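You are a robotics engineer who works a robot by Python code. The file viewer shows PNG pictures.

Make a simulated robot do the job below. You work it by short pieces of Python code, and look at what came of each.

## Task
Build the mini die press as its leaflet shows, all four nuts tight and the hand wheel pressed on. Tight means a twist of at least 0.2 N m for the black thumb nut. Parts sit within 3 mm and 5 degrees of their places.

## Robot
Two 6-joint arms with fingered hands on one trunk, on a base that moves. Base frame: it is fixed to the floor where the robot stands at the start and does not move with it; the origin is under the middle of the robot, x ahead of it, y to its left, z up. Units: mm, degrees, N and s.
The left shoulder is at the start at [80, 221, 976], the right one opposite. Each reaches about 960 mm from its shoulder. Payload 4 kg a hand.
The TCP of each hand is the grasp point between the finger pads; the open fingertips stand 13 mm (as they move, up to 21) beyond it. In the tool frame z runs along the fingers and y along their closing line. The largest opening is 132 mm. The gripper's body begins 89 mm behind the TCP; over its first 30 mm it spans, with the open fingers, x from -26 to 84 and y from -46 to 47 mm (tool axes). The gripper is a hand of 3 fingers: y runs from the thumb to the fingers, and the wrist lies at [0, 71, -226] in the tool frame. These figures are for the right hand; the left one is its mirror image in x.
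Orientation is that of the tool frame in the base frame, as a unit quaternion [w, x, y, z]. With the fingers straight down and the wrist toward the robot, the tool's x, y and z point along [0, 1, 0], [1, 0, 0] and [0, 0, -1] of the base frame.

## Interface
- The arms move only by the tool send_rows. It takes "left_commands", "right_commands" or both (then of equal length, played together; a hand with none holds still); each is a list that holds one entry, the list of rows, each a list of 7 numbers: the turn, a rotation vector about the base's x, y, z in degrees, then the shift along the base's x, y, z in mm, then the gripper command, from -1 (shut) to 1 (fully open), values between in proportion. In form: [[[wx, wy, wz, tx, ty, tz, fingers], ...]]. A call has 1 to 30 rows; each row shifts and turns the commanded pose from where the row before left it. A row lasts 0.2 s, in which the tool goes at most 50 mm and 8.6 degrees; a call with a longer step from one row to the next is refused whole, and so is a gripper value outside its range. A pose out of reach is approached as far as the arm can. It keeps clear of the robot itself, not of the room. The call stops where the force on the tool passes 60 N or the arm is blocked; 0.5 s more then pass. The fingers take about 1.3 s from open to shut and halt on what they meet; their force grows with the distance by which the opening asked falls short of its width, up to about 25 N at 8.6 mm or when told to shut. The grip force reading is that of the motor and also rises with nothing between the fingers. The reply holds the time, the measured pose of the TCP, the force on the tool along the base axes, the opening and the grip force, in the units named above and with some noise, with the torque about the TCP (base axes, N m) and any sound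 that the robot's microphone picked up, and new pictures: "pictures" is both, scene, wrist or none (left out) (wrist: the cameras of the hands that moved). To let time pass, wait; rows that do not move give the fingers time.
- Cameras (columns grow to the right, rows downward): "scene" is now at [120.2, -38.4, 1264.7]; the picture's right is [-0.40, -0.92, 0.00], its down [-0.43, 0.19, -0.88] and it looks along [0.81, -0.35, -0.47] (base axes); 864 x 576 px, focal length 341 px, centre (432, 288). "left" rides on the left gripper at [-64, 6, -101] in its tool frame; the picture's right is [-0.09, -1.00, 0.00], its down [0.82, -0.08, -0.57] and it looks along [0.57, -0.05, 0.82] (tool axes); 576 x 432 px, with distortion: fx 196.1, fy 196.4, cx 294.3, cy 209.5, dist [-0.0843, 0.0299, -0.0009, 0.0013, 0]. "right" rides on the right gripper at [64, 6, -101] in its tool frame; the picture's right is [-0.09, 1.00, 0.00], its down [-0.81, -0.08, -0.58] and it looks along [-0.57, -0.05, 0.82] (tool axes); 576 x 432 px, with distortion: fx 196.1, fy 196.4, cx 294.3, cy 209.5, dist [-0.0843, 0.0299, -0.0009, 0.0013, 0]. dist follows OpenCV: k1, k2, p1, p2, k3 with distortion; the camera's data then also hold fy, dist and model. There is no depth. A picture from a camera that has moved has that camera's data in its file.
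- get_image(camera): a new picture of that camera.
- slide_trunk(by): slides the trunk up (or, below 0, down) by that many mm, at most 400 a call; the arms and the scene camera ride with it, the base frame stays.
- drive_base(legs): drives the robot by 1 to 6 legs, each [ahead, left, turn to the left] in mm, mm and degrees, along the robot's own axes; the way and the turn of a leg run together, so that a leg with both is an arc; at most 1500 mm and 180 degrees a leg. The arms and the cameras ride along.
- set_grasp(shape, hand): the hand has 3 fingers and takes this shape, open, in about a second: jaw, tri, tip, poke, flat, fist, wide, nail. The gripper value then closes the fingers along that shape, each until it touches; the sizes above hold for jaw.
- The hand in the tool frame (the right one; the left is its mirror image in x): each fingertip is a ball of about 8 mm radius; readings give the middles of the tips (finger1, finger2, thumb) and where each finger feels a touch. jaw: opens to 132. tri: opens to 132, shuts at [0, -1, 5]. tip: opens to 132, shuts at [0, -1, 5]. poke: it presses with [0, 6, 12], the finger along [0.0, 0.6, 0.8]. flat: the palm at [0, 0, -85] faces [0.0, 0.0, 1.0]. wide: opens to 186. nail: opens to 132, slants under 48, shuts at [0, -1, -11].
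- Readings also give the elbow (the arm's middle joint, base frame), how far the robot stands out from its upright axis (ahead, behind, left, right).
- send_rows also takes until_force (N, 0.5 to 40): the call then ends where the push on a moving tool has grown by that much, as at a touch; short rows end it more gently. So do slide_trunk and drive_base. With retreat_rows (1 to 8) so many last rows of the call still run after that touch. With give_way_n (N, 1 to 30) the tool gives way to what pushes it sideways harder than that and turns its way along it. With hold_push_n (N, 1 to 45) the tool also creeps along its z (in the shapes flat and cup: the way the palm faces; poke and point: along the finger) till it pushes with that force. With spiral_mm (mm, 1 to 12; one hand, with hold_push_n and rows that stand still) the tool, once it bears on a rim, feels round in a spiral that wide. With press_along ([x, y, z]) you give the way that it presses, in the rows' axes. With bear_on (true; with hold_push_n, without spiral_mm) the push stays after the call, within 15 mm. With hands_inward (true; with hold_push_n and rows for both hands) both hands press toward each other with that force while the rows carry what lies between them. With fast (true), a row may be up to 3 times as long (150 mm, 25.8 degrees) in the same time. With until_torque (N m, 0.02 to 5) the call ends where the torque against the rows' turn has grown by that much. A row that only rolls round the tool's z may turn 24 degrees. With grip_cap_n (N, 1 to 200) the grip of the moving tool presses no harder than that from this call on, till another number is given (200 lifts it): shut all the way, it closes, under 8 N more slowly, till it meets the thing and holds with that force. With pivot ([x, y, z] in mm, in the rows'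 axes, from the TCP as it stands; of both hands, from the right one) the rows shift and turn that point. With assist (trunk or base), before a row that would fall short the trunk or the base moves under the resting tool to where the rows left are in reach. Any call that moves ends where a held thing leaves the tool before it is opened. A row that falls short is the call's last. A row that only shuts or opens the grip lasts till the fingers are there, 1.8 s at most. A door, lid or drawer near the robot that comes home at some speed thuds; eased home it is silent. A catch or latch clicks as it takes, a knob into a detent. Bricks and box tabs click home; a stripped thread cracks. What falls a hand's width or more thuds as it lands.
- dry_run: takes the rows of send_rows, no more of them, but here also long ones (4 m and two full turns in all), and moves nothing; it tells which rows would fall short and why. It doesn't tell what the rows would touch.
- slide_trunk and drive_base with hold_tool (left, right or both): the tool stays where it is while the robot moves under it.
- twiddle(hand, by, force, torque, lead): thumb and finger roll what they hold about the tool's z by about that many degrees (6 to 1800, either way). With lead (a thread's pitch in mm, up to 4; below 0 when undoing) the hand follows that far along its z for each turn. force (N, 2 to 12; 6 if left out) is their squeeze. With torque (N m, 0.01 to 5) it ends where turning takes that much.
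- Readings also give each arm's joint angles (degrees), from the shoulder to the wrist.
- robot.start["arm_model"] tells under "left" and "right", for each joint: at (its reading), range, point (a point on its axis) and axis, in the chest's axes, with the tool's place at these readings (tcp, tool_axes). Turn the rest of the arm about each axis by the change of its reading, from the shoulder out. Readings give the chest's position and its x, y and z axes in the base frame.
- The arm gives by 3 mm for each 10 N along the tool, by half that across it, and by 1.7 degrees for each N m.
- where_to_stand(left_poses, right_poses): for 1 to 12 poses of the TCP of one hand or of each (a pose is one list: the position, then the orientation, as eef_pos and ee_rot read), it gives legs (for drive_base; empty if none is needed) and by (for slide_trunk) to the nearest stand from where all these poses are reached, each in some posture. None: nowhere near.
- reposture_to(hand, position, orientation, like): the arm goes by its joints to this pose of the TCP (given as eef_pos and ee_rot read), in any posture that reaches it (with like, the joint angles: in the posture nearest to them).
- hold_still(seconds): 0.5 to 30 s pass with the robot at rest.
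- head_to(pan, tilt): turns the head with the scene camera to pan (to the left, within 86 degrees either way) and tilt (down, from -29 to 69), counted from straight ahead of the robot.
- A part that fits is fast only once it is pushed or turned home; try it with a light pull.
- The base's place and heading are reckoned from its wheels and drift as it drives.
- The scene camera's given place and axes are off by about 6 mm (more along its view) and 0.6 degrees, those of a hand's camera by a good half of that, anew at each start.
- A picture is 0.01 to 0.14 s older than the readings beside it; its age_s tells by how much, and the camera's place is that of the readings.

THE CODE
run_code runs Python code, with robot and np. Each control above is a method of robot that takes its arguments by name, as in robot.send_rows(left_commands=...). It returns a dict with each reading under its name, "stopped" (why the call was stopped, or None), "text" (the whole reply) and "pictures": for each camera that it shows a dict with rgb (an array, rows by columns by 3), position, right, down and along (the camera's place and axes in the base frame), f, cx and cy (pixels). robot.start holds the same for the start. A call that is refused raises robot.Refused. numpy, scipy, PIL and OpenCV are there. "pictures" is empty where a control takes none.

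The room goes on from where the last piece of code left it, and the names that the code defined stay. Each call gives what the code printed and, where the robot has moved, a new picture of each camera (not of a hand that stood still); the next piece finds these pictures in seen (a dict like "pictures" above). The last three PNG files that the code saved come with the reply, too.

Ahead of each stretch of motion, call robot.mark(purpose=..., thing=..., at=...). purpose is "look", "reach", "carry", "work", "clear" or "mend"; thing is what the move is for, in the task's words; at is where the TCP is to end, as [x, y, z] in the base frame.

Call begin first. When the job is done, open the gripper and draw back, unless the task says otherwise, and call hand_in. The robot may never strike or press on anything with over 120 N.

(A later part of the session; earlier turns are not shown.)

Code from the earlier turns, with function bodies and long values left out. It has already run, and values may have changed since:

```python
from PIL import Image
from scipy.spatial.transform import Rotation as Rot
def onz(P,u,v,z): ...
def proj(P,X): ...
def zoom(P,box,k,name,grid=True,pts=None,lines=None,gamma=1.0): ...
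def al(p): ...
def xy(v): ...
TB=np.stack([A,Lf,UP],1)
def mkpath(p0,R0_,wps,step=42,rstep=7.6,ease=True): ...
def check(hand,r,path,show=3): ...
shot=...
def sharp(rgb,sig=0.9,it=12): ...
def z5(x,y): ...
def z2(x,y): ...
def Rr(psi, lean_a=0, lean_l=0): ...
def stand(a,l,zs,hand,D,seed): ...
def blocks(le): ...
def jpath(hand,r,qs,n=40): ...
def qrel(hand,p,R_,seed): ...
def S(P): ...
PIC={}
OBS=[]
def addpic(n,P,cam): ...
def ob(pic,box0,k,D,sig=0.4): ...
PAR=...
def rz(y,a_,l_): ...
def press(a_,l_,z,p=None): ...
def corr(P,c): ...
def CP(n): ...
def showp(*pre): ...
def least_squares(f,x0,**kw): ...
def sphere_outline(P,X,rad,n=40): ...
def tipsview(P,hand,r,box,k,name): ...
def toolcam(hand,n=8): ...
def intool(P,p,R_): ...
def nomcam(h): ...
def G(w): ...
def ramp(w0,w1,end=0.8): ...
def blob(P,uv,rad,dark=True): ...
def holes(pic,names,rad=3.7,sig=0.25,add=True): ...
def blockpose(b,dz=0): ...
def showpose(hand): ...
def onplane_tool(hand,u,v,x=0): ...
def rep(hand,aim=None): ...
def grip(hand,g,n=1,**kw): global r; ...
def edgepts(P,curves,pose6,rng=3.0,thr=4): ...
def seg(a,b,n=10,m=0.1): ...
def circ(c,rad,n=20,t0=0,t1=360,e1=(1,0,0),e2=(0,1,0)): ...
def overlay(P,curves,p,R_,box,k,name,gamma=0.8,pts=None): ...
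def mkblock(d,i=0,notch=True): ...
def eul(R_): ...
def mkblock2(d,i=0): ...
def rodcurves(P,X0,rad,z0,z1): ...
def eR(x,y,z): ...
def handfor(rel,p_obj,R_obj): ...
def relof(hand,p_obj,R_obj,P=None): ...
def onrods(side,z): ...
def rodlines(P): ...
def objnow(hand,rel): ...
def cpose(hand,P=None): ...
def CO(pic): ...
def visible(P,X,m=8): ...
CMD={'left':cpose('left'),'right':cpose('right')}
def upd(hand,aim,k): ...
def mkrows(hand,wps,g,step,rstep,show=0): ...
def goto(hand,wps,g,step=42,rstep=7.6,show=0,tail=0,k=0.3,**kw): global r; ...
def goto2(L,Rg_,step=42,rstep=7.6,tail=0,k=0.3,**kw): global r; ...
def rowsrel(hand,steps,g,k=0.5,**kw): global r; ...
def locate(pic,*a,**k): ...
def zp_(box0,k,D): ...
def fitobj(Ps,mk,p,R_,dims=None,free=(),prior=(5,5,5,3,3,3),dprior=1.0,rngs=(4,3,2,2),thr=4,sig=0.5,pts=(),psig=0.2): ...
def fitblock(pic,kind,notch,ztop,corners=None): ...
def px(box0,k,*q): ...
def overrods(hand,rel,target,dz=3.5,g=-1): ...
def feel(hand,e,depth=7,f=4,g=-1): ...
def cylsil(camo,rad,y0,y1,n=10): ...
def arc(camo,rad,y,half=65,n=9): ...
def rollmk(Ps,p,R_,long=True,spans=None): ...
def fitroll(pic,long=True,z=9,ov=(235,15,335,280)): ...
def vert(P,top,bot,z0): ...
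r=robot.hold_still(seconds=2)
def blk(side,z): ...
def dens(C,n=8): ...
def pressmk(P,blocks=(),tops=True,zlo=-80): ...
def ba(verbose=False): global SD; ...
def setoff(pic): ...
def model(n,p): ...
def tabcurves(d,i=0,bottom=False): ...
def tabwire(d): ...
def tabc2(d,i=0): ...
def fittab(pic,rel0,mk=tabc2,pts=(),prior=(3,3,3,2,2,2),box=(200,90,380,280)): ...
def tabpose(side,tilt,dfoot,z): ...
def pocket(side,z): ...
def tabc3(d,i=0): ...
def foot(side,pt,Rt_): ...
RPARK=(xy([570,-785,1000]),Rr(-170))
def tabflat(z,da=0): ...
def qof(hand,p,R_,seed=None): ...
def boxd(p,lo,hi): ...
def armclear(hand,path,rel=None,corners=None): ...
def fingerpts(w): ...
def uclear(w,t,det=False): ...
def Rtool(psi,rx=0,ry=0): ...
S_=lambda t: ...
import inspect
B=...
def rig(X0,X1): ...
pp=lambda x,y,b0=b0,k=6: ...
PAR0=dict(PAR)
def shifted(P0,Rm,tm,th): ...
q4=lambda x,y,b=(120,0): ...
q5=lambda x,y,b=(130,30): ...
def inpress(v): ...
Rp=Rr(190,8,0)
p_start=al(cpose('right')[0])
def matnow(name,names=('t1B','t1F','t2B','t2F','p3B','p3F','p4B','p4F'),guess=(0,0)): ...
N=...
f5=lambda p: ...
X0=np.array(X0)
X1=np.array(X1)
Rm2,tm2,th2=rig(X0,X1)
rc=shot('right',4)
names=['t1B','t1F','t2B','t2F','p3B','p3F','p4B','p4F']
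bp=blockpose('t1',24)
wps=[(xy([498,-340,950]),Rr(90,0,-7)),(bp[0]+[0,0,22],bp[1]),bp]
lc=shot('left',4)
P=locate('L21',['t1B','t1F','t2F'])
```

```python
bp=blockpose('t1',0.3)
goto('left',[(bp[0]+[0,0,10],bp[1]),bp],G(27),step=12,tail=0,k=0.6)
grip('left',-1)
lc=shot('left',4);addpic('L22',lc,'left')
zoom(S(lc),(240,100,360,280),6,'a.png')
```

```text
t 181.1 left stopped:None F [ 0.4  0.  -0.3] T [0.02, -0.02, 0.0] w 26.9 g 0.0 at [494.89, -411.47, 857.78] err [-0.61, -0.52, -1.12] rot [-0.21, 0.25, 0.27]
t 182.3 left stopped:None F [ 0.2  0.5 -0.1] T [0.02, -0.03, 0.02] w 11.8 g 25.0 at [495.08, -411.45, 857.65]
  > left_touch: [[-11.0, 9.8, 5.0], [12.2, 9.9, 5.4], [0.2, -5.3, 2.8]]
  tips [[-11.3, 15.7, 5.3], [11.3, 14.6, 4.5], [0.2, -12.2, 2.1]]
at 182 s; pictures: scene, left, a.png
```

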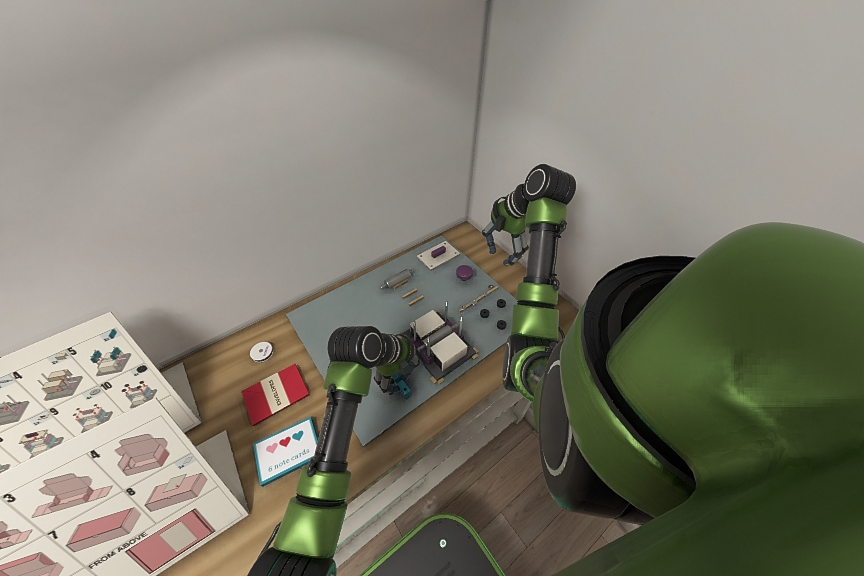

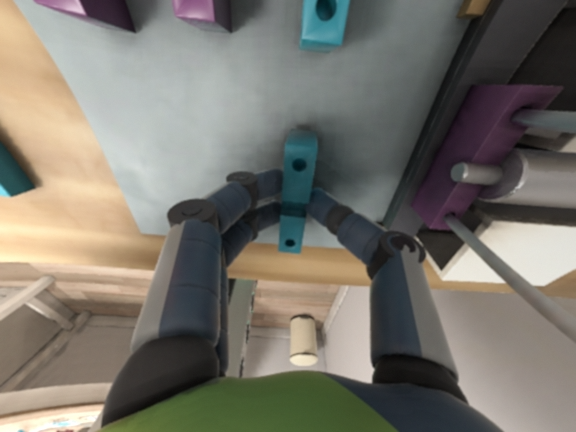

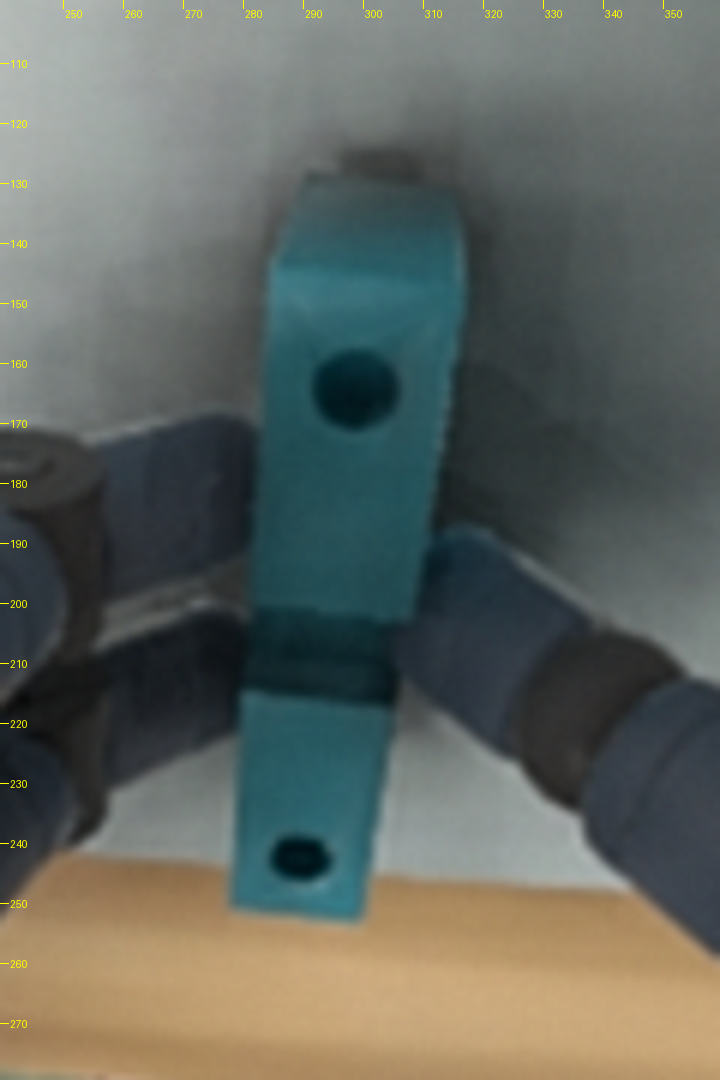

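```python
Rb_=Rr(90.5);Rh_=Rr(90.5,3,0)
wps=[(xy([495,-411,885]),Rb_),(xy([494,-422,960]),Rb_),(xy([492,-470,1000]),Rh_),(xy([490,-551,1000]),Rh_)]
robot.mark(purpose='carry',thing='teal block',at=[float(x) for x in xy(press(0,-48.8,898))])
goto('left',wps,-1,step=38,tail=1,k=0.6)
lc=shot('left',4);addpic('L23',lc,'left');P=CO('L23')
names=['topFL','topFR','topBL','topBR']
zoom(S(lc),(180,40,420,280),5,'a.png',pts=[proj(P,xy(model(n,PAR)))[0] for n in names])
```

```text
rows 8 min margin 22 max joint step 8
t 184.5 left stopped:None F [ 0.   0.6 -0.4] T [-0.0, -0.01, -0.02] w 11.7 g 24.7 at [492.12, -551.22, 1001.4] err [2.12, -0.22, 1.4] rot [0.09, -0.23, -0.3]
  > left_touch: [[-12.2, 10.2, 5.1], [11.7, 9.5, 5.1], [-0.2, -5.3, 3.0]]
at 185 s; pictures: scene, left, a.png
```

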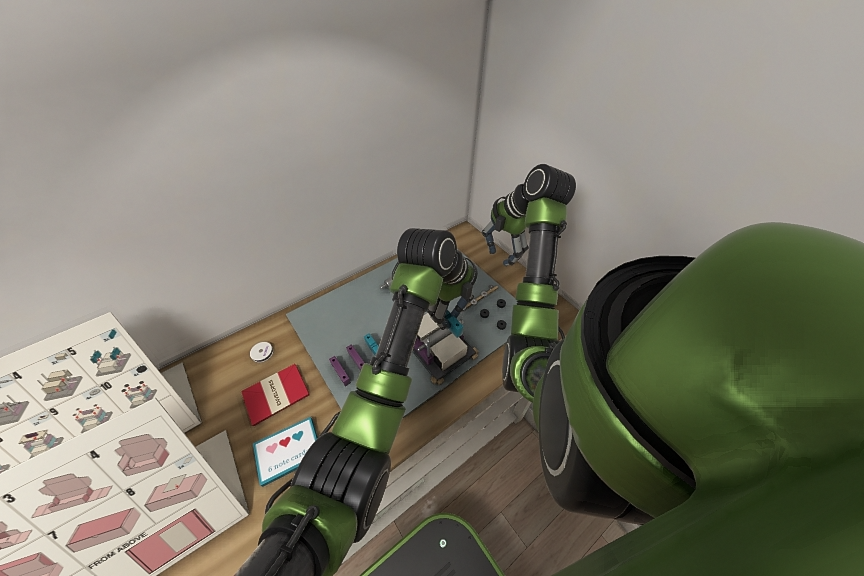

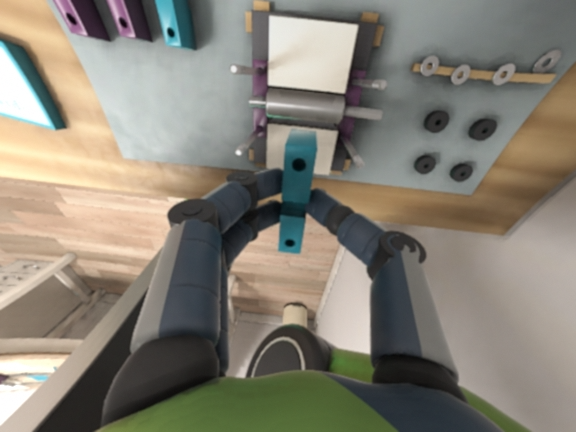

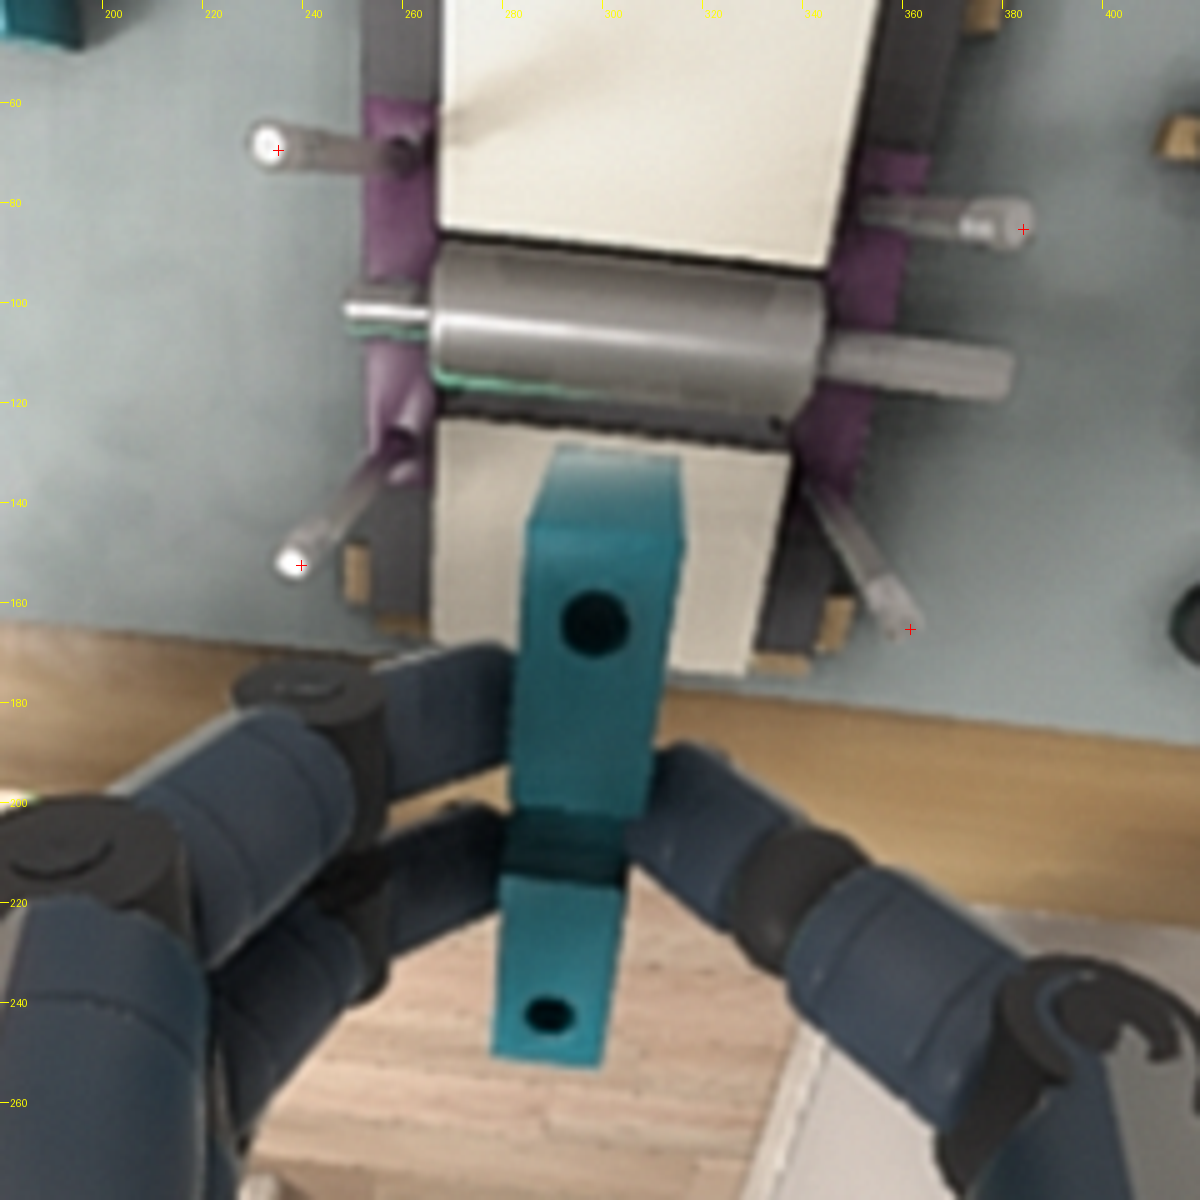

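```python
def sheet(P,cs,half=12,k=14,name='a.png',gamma=0.9):
    Q=S(P);ims=[]
    for u,v in cs:
        u,v=int(round(u)),int(round(v));b=(u-half,v-half,u+half,v+half);rgb=(255*(Q['rgb']/255.)**gamma).astype(np.uint8)
        im=Image.fromarray(rgb).crop(b).resize((2*half*k,2*half*k),Image.BICUBIC);ims.append((im,b))
    W=2*half*k;nc=min(len(cs),4);nr=(len(cs)+nc-1)//nc;out=Image.new('RGB',(W*nc,W*nr))
    global SH;SH=[]
    for i,(im,b) in enumerate(ims): out.paste(im,(W*(i%nc),W*(i//nc)));SH.append((b,W*(i%nc),W*(i//nc),k))
    out.save(name)
def shp(i,x,y): b,x0,y0,k=SH[i];return np.array([b[0]+(x-x0)/k-.5,b[1]+(y-y0)/k-.5])
sheet(lc,[proj(P,xy(model(n,PAR)))[0] for n in names]+[(291,131),(315,133)])
```

```text
at 185 s; pictures: a.png
```

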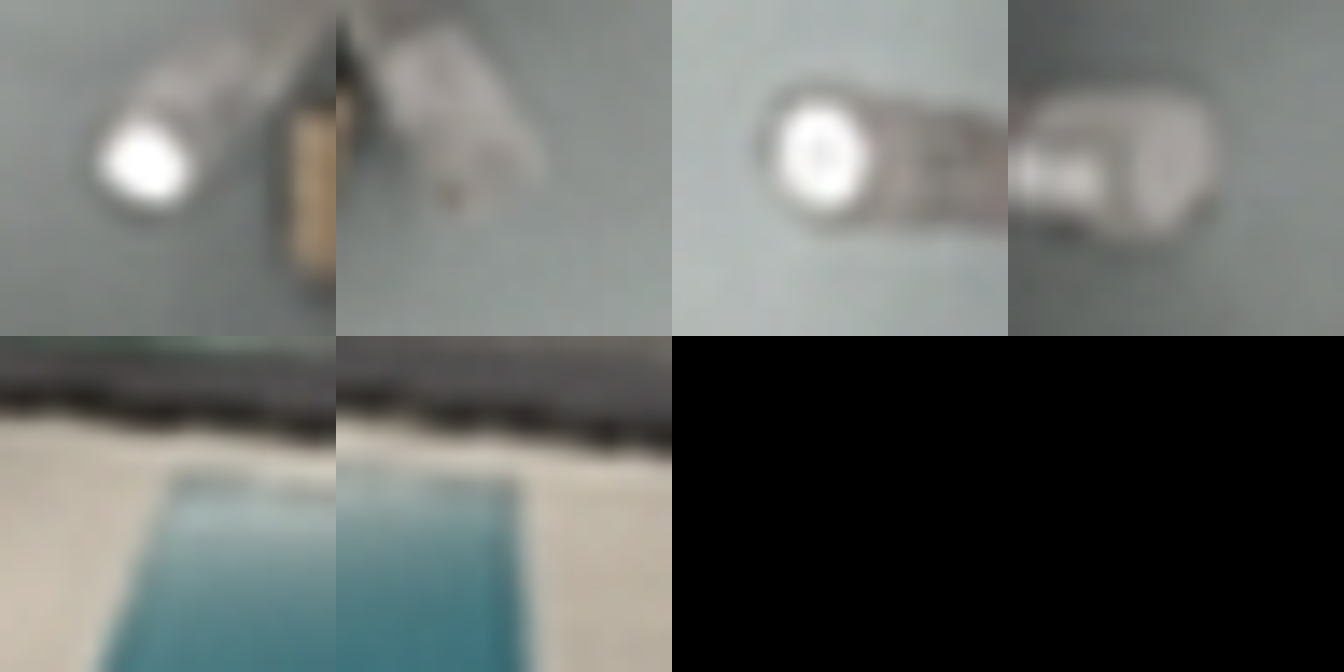

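```python
ex=[('topFL',*shp(0,146,167)),('topFR',*shp(1,498,178)),('topBL',*shp(2,821,153)),('topBR',*shp(3,1172,166))]
cn=[shp(4,170,462),shp(5,522,476)]
P=locate('L23',[],extra=ex)
print([inpress(al(onz(P,u,v,PAR['zr']))).tolist() for n,u,v in ex])
relb=fitblock('L23','t',True,7,corners=cn)
```

```text
locate L23 d [-0.53, -1.04, -1.0] OFF [0.24, 0.14, -0.32] res [0.1, -0.1, -0.4, -0.0, -0.0, 0.1, 0.1, 0.0]
[[-28.0, 48.9, 952.7], [-27.9, -49.1, 952.7], [27.9, 48.8, 952.7], [27.9, -48.7, 952.7]]
fit n=122 med 0.23px dx [-0.45, 0.69, -1.58, -1.05, -0.61, -0.04] sd [0.12, 0.05, 0.21, 0.21, 0.19, 0.1] {'H': 35.39} [[0.2, 0.2], [-0.2, 0.1]]
bottom [ 491.7 -551.1  970.5] [-0.97, -0.87, 0.16] in tool [ 0.1 -0.4 29.9]
at 185 s; pictures: b.png
```

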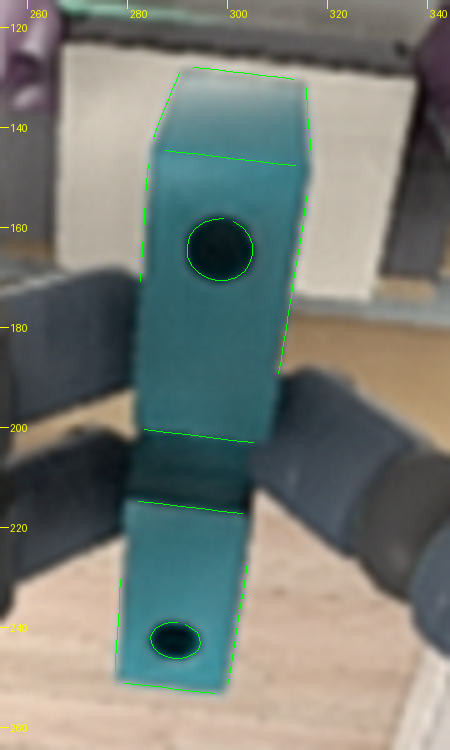

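```python
tg=onrods('R',PAR['zr'])
fin=handfor(relb,*onrods('R',866));print(al(fin[0]))
_=check('left',r,mkpath(*CMD['left'],[handfor(relb,*tg),fin]),show=2)
e=overrods('left',relb,tg)
lc=shot('left',4);addpic('L24',lc,'left');P=CO('L24')
zoom(S(lc),(130,40,400,280),4,'a.png',lines=rodlines(P))
```

```text
[ 532.  -601.1  895.9]
0 tcp [ 503. -567.  999.] q [-55.  48.  65.  20. -81. 148.] elb [ 315. -237. 1134.] wr [ 503. -509. 1228.] e0
2 tcp [ 532. -601.  954.] q [-55.  58.  38.  22. -66. 142.] elb [ 337. -265. 1190.] wr [ 534. -546. 1184.] e0
4 tcp [ 532. -601.  896.] q [-55.  62.  19.  25. -53. 136.] elb [ 343. -274. 1216.] wr [ 534. -546. 1126.] e0
rows 5 min margin 17 max joint step 17
rows 6 min margin 23 max joint step 8
t 187.0 left stopped:None F [ 0.2 -0.4 -0.6] T [-0.04, -0.0, 0.02] w 11.8 g 24.7 at [531.71, -600.0, 987.38] err [-0.25, 1.09, 1.28] rot [-0.09, 0.01, -0.02]
  > left_touch: [[-11.9, 9.9, 5.9], [10.7, 9.9, 4.8], [0.2, -6.4, 3.9]]
  obj [531.3, -598.36, 957.51] [-0.09, 0.01, 0.58]
  offset [-0.25, 1.04, 4.78]
at 187 s; pictures: scene, left, a.png
```

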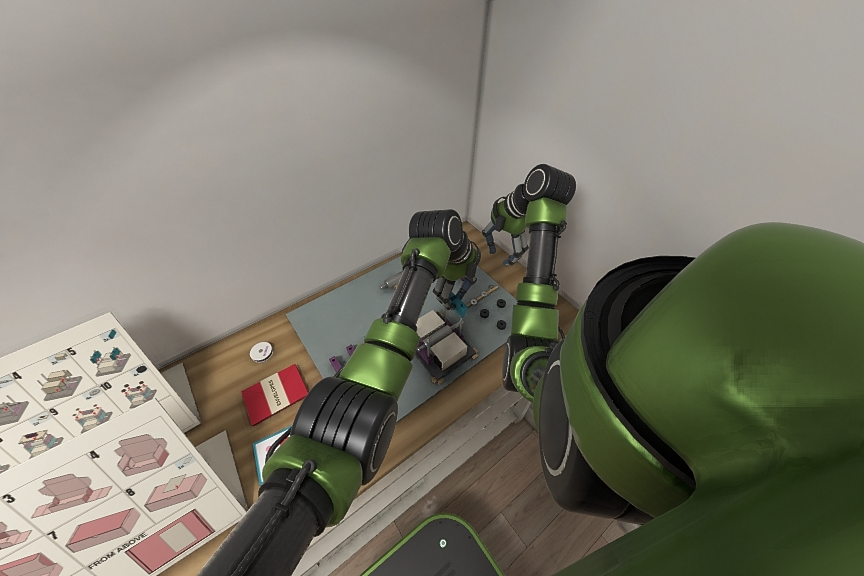

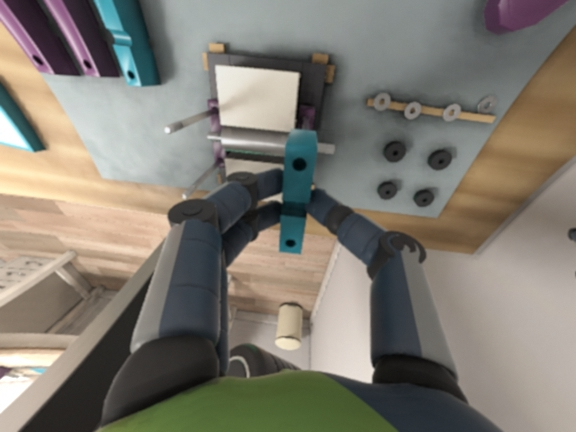

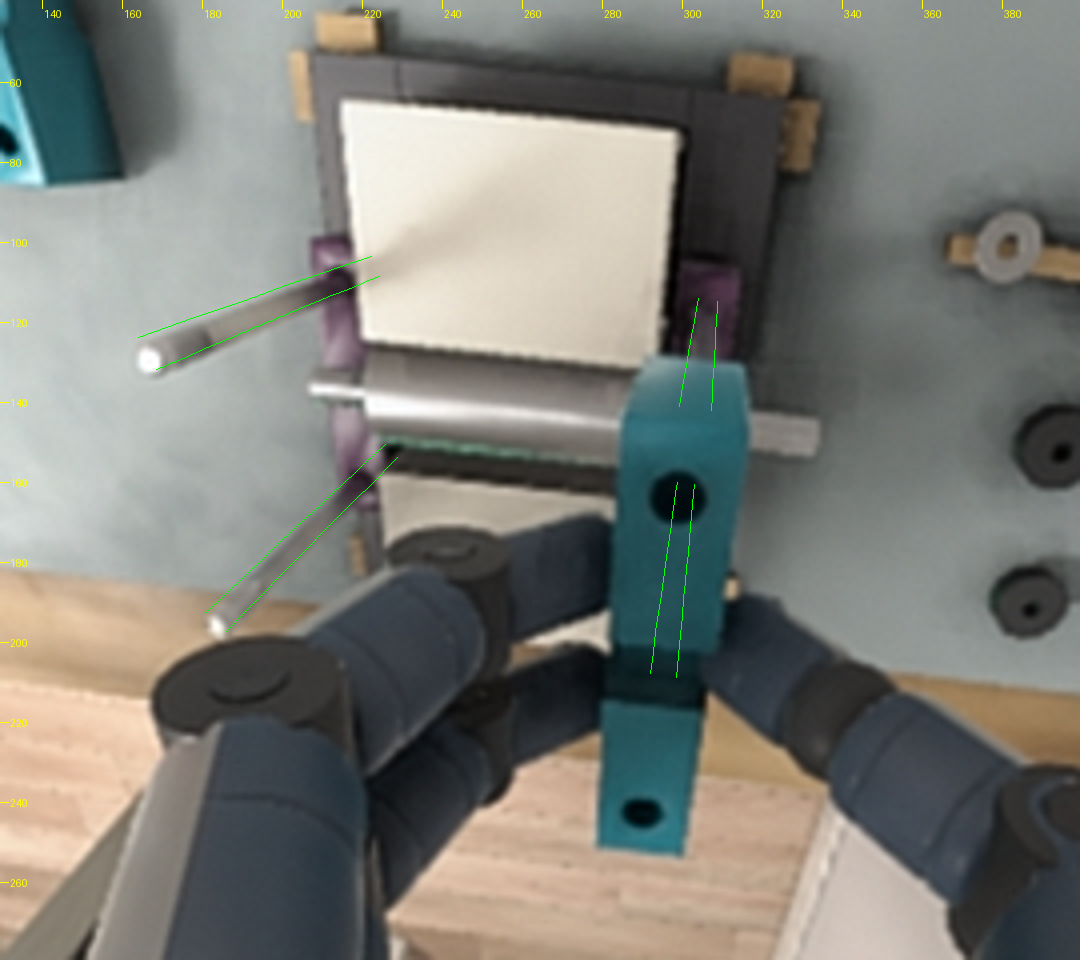

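```python
q4=lambda x,y,b:np.array((b[0]+x/4-.5,b[1]+y/4-.5))
P=locate('L24',[],extra=[('topBL',*q4(149,360,(130,40))),('topFL',*q4(218,624,(130,40)))],zprior=0.3)
pb,Rb=objnow('left',relb);e=al(pb-tg[0]);print(e)
feel('left',e)
pb,Rb=objnow('left',relb);print(al(pb-tg[0]))
```

```text
locate L24 d [0.9, 0.09, 0.07] OFF [1.14, 0.23, -0.25] res [0.1, -0.2, -0.1, 0.4]
  obj [532.2, -598.27, 957.58] [-0.09, 0.01, 0.58]
[0.6 1.1 4.8]
t 189.0 left stopped:None F [ 0.1  0.3 -0.2] T [0.02, 0.02, 0.0] w 11.0 g 25.0 at [531.89, -602.32, 972.65] err [-0.33, -1.13, -1.09] rot [-0.09, -0.08, -0.03]
  > left_touch: [[-11.9, 9.0, 5.0], [11.0, 9.1, 5.0], [0.6, -7.2, 3.9]]
  obj [531.53, -600.71, 942.78] [-0.15, -0.08, 0.57]
[ -0.   -1.3 -10. ]
at 189 s; pictures: scene, left
```

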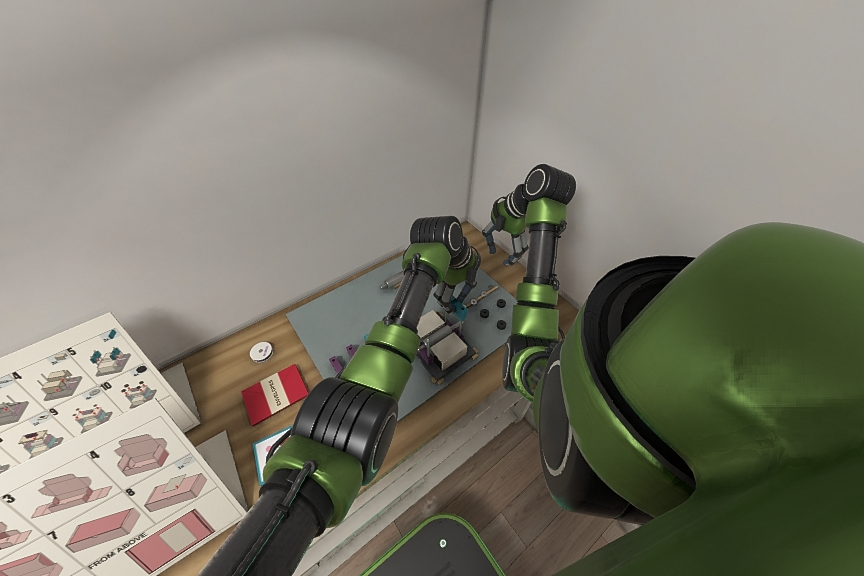

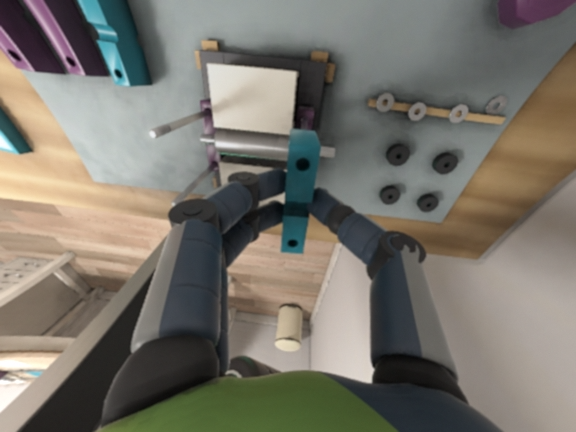

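```python
lc=shot('left',4);addpic('L25',lc,'left');P=CO('L25')
zoom(S(lc),(240,100,360,280),6,'a.png',lines=rodlines(P),gamma=0.7)
relb2=fitblock('L25','t',True,5.5)
```

```text
fit n=119 med 0.25px dx [-0.01, -0.27, 0.07, 2.86, -0.11, -0.06] sd [0.17, 0.05, 0.28, 0.34, 0.24, 0.1] {'H': 35.0} []
bottom [ 531.7 -600.2  943.3] [3.76, 0.43, 0.54] in tool [-0.1  0.1 29.4]
at 189 s; pictures: a.png, b.png
```

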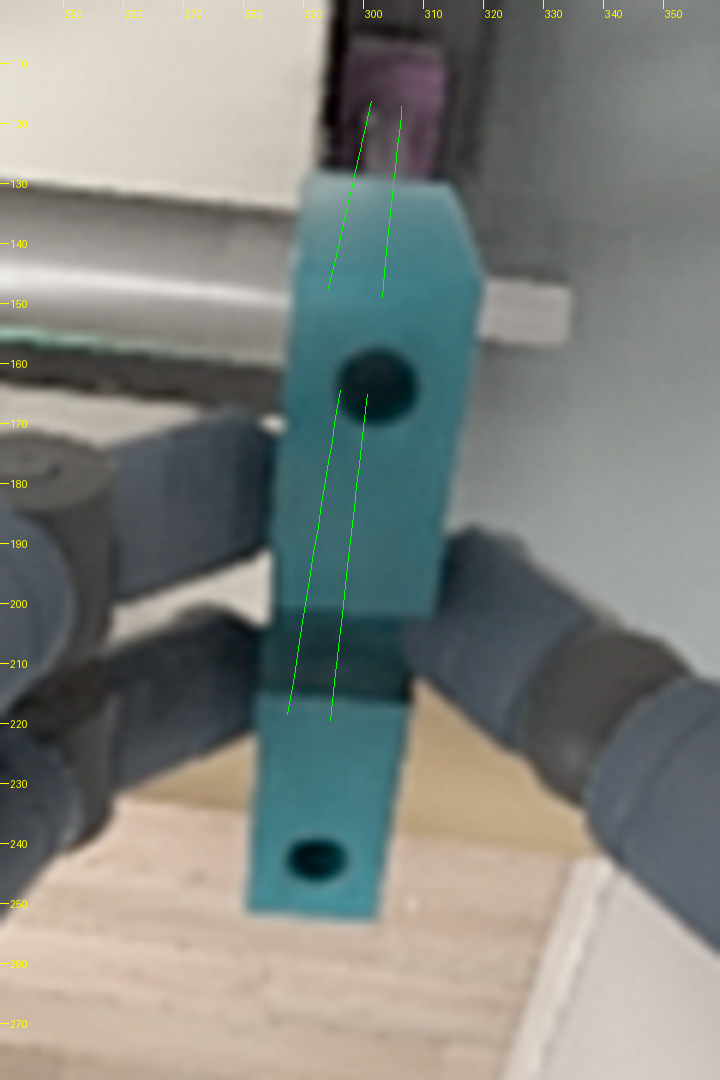

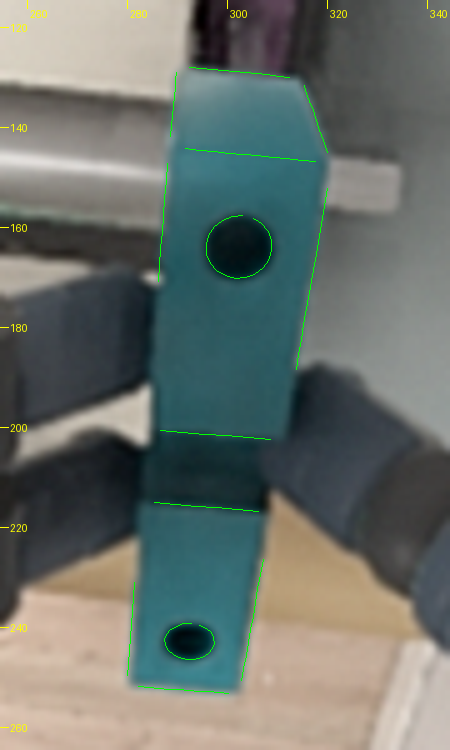

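```python
robot.mark(purpose='carry',thing='teal block',at=[float(x) for x in handfor(relb,*onrods('R',868))[0]])
rowsrel('left',[(0,1.0,-3),(0,1.0,-6),(0,0,-11),(0,0,-12),(0,0,-12),(0,0,-12),(0,0,-10),(0,0,-5),(0,0,-3),(0,0,-2),(0,0,-2),(0,0,-2)],-1,until_force=5)
pb,Rb=objnow('left',relb);print(al(pb-tg[0]))
lc=shot('left',4);addpic('L26',lc,'left');P=CO('L26')
zoom(S(lc),(200,80,400,300),5,'a.png',gamma=0.7)
```

```text
t 190.4 left stopped:stopped in row 3 (left hand): the force on the tool changed by as much as was asked; the commanded pose now lies on the row's line, as far along as the tool got F [-0.7 -1.8 -0.8] T [-0.07, -0.01, -0.04] w 11.0 g 24.9 at [532.69, -600.74, 965.09] err [0.63, -0.98, 71.89] rot [-0.11, -0.01, 0.0]
  > left_touch: [[-12.1, 8.1, 4.2], [12.1, 7.5, 3.9], [-0.6, -9.3, 4.3]]
  > stopped in row 3 (left hand): the force on the tool changed by as much as was asked; the commanded pose now lies on the row's line, as far along as the tool got
  obj [532.31, -599.16, 935.21] [-0.21, -0.05, 0.58]
[  0.8   0.2 -17.5]
at 190 s; pictures: scene, left, a.png
```

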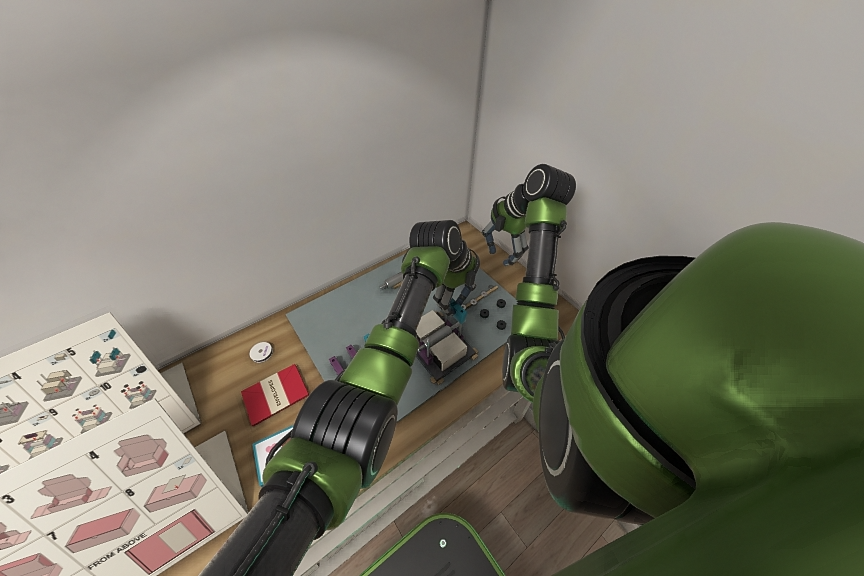

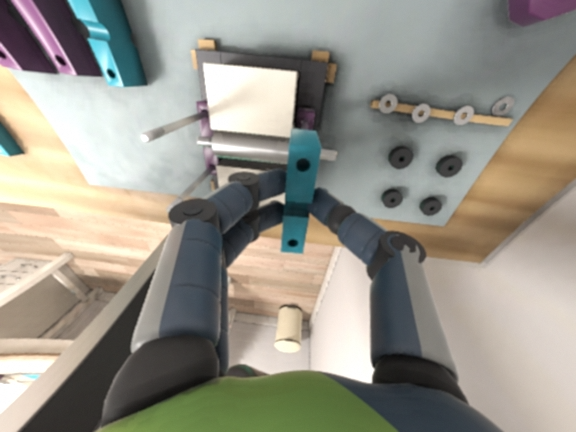

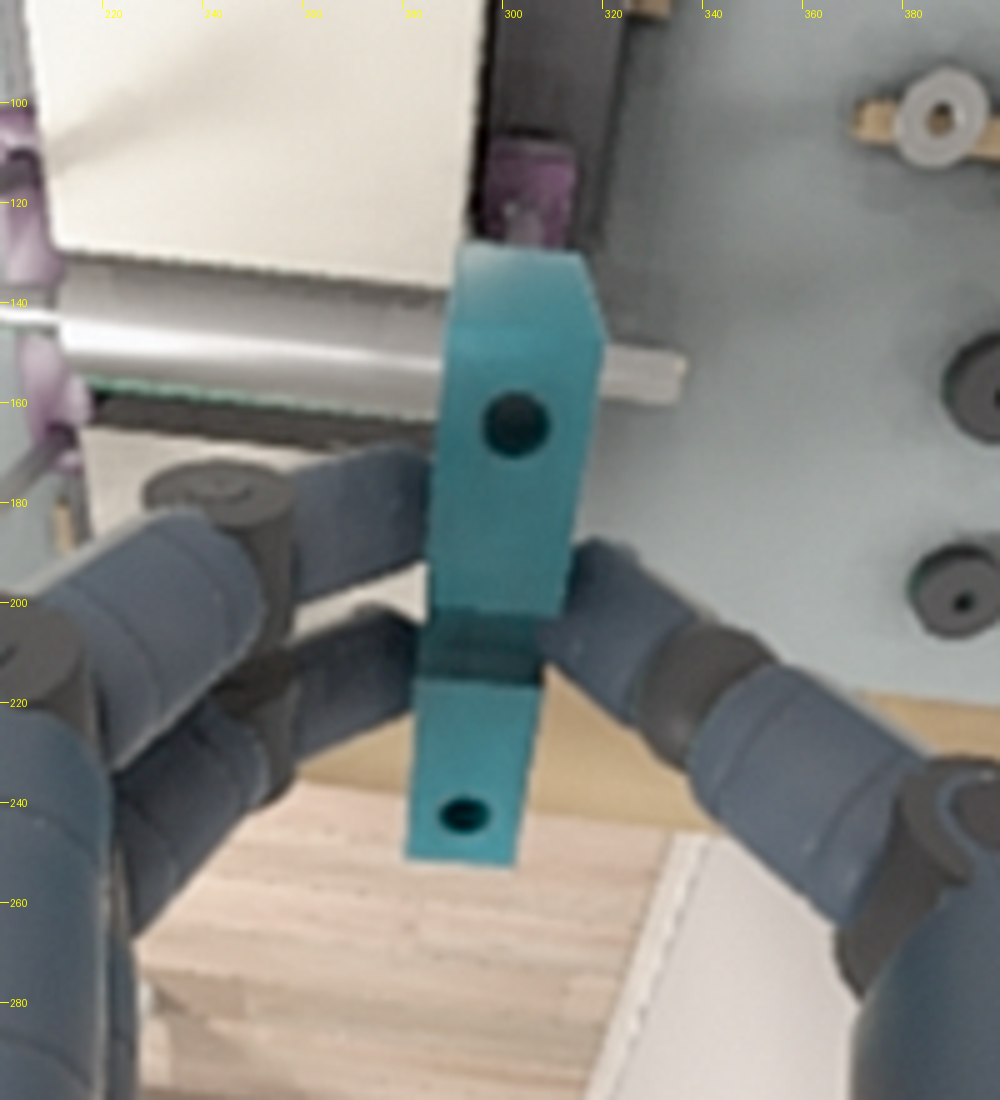

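```python
q5=lambda x,y,b:np.array((b[0]+x/5-.5,b[1]+y/5-.5))
relb2=fitblock('L26','t',True,5.5,corners=[q5(460,243,(200,80)),q5(579,254,(200,80))])
zoom(S(lc),(120,40,360,220),5,'a.png',lines=rodlines(P),gamma=0.7)
pb,Rb=objnow('left',relb2)
hp=handfor(relb2,*onrods('R',al(pb)[2]));print(al(hp[0]),al(cpose('left')[0]),np.degrees(TB.T@Rot.from_matrix(hp[1]@cpose('left')[1].T).as_rotvec()))
```

```text
fit n=120 med 0.25px dx [-0.31, -0.38, -0.23, 2.08, -0.42, -0.12] sd [0.12, 0.05, 0.21, 0.29, 0.19, 0.1] {'H': 35.09} [[-0.5, -0.3], [0.5, 0.2]]
bottom [ 532.3 -599.2  935.3] [2.93, 0.14, 0.49] in tool [ 0.  -0.5 29.8]
  obj [532.33, -599.22, 935.33] [2.93, 0.14, 0.49]
[ 531.8 -599.4  965.1] [ 532.7 -600.7  965.1] [-2.9 -0.2  0.1]
at 190 s; pictures: b.png, a.png
```

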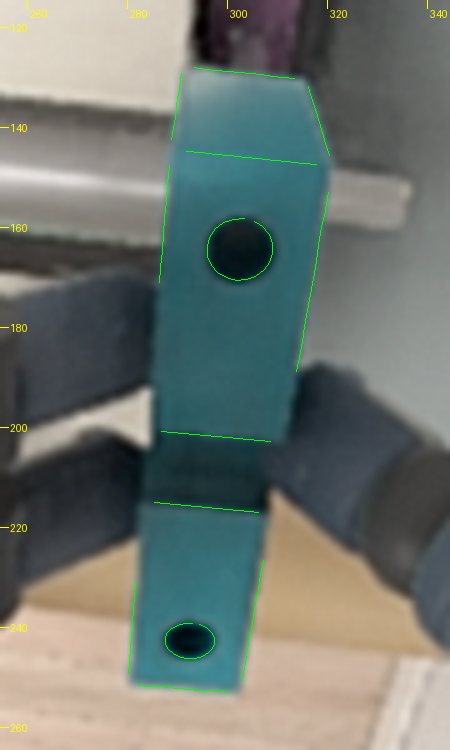

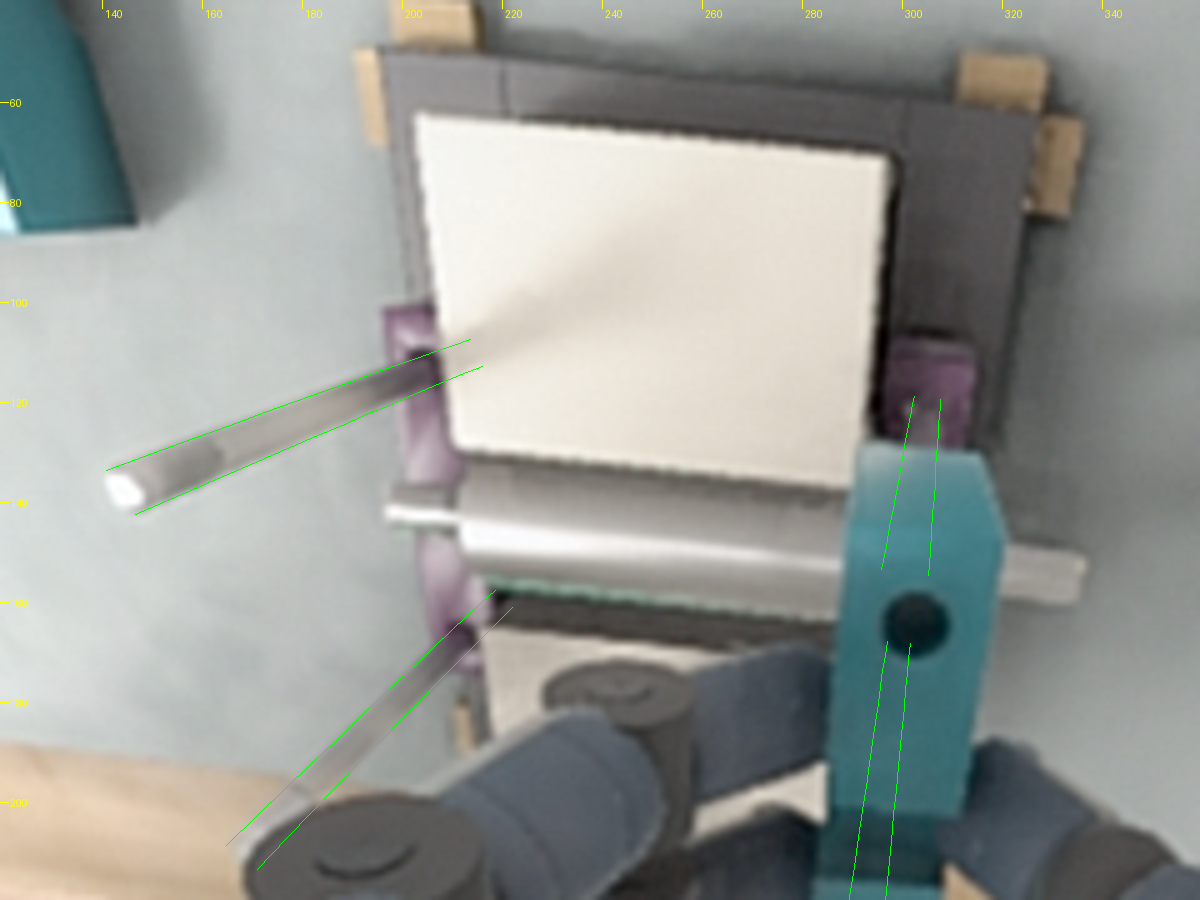

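```python
rowsrel('left',[(-1.7,0,0,-0.3,0.45,0),(-1.7,0,0,-0.2,0.45,-1),(0,0,-4),(0,0,-8),(0,0,-11),(0,0,-12),(0,0,-12),(0,0,-9),(0,0,-5),(0,0,-3),(0,0,-2),(0,0,-2),(0,0,-2),(0,0,-2)],-1,until_force=5)
pb,Rb=objnow('left',relb2);print(al(pb-tg[0]))
lc=shot('left',4);addpic('L27',lc,'left');P=CO('L27')
zoom(S(lc),(200,80,400,300),5,'a.png',gamma=0.7)
```

```text
t 191.8 left stopped:stopped in row 4 (left hand): the force on the tool changed by as much as was asked; the commanded pose now lies on the row's line, as far along as the tool got F [ 0.4 -3.1 -2.2] T [-0.05, -0.02, 0.01] w 11.1 g 25.2 at [531.9, -598.36, 963.58] err [-0.29, 1.48, 71.5] rot [0.17, -0.16, 0.03]
  > left_touch: [[-11.2, 9.1, 4.7], [11.7, 9.2, 5.3], [0.5, -7.5, 3.5]]
  > stopped in row 4 (left hand): the force on the tool changed by as much as was asked; the commanded pose now lies on the row's line, as far along as the tool got
  obj [531.63, -598.52, 933.79] [-0.31, 0.01, 0.51]
[  0.1   0.9 -18.9]
at 192 s; pictures: scene, left, a.png
```

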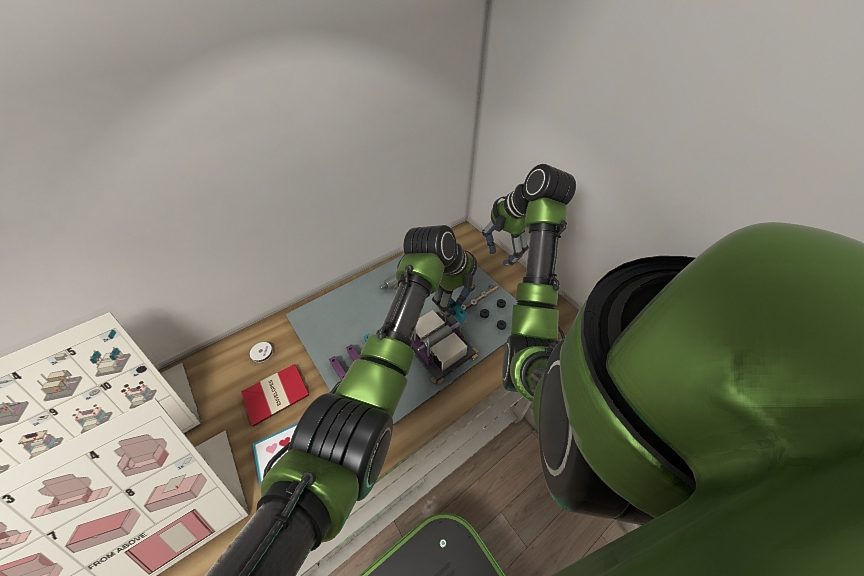

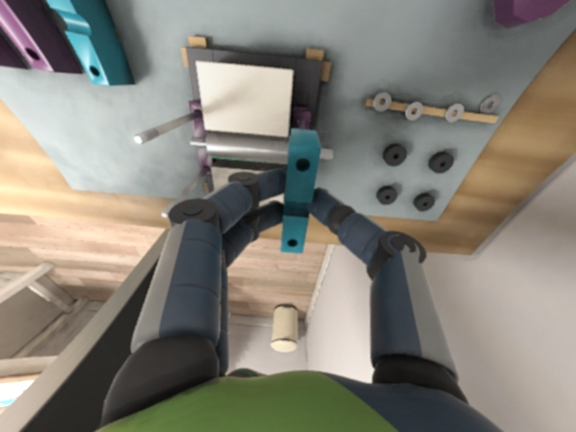

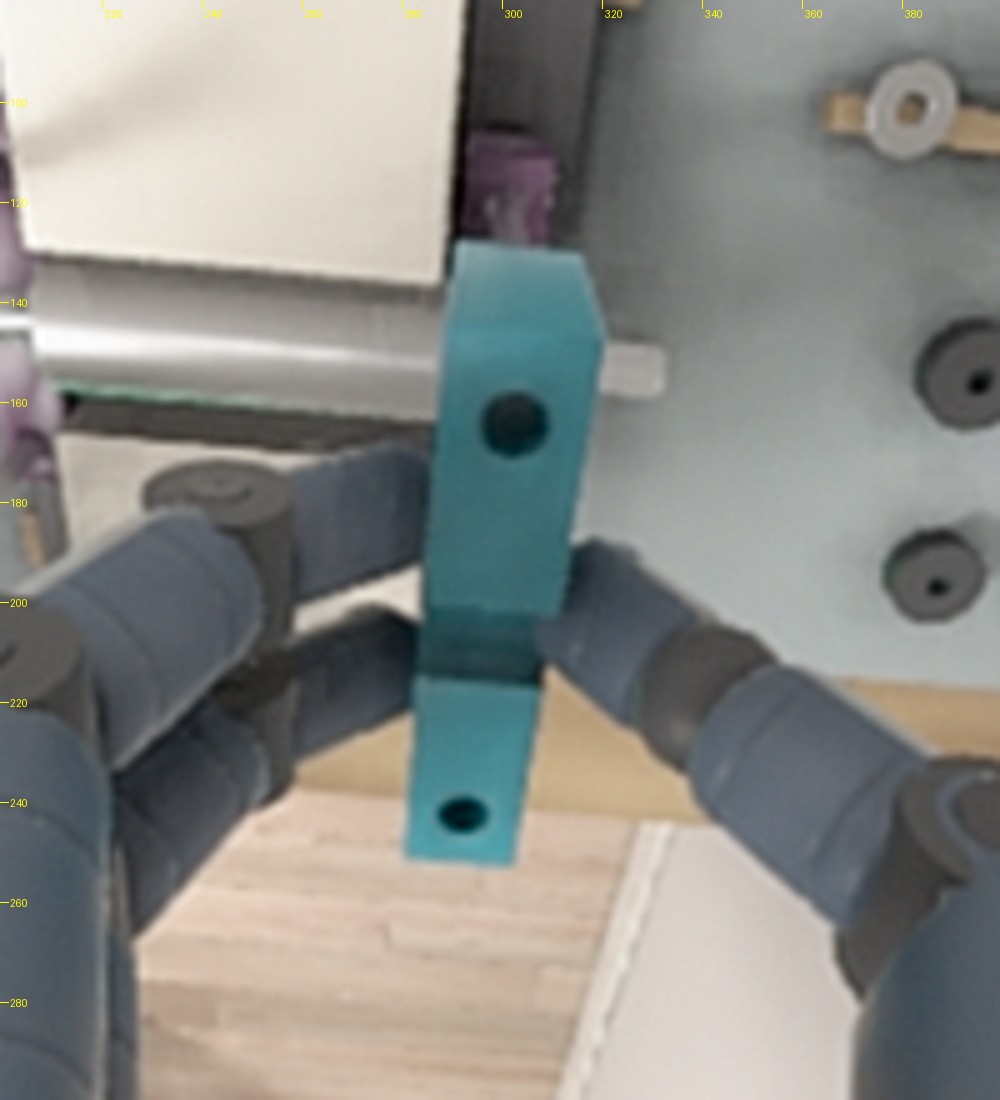

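```python
rowsrel('left',[(0,0,0),(0,0,-2),(0,0,-4),(0,0,-6),(0,0,-8),(0,0,-10),(0,0,-10),(0,0,-10),(0,0,-8),(0,0,-4),(0,0,-3),(0,0,-2),(0,0,-2),(0,0,-2)],-1,until_force=8,give_way_n=1.5)
pb,Rb=objnow('left',relb2);print(al(pb-tg[0]))
lc=shot('left',4);addpic('L28',lc,'left');P=CO('L28')
zoom(S(lc),(200,80,400,300),5,'a.png',gamma=0.7)
```

```text
t 195.8 left stopped:None F [ 0.5 -3.8  4.5] T [0.01, -0.01, 0.01] w 11.1 g 25.0 at [531.2, -600.71, 896.06] err [-0.7, -2.34, 3.48] rot [0.02, -0.01, -0.11]
  > left_touch: [[-11.5, 8.5, 4.4], [12.1, 9.0, 5.4], [-0.1, -6.8, 4.1]]
  obj [530.93, -600.85, 866.27] [-0.28, -0.0, 0.4]
[ -0.6  -1.5 -86.5]
at 196 s; pictures: scene, left, a.png
```

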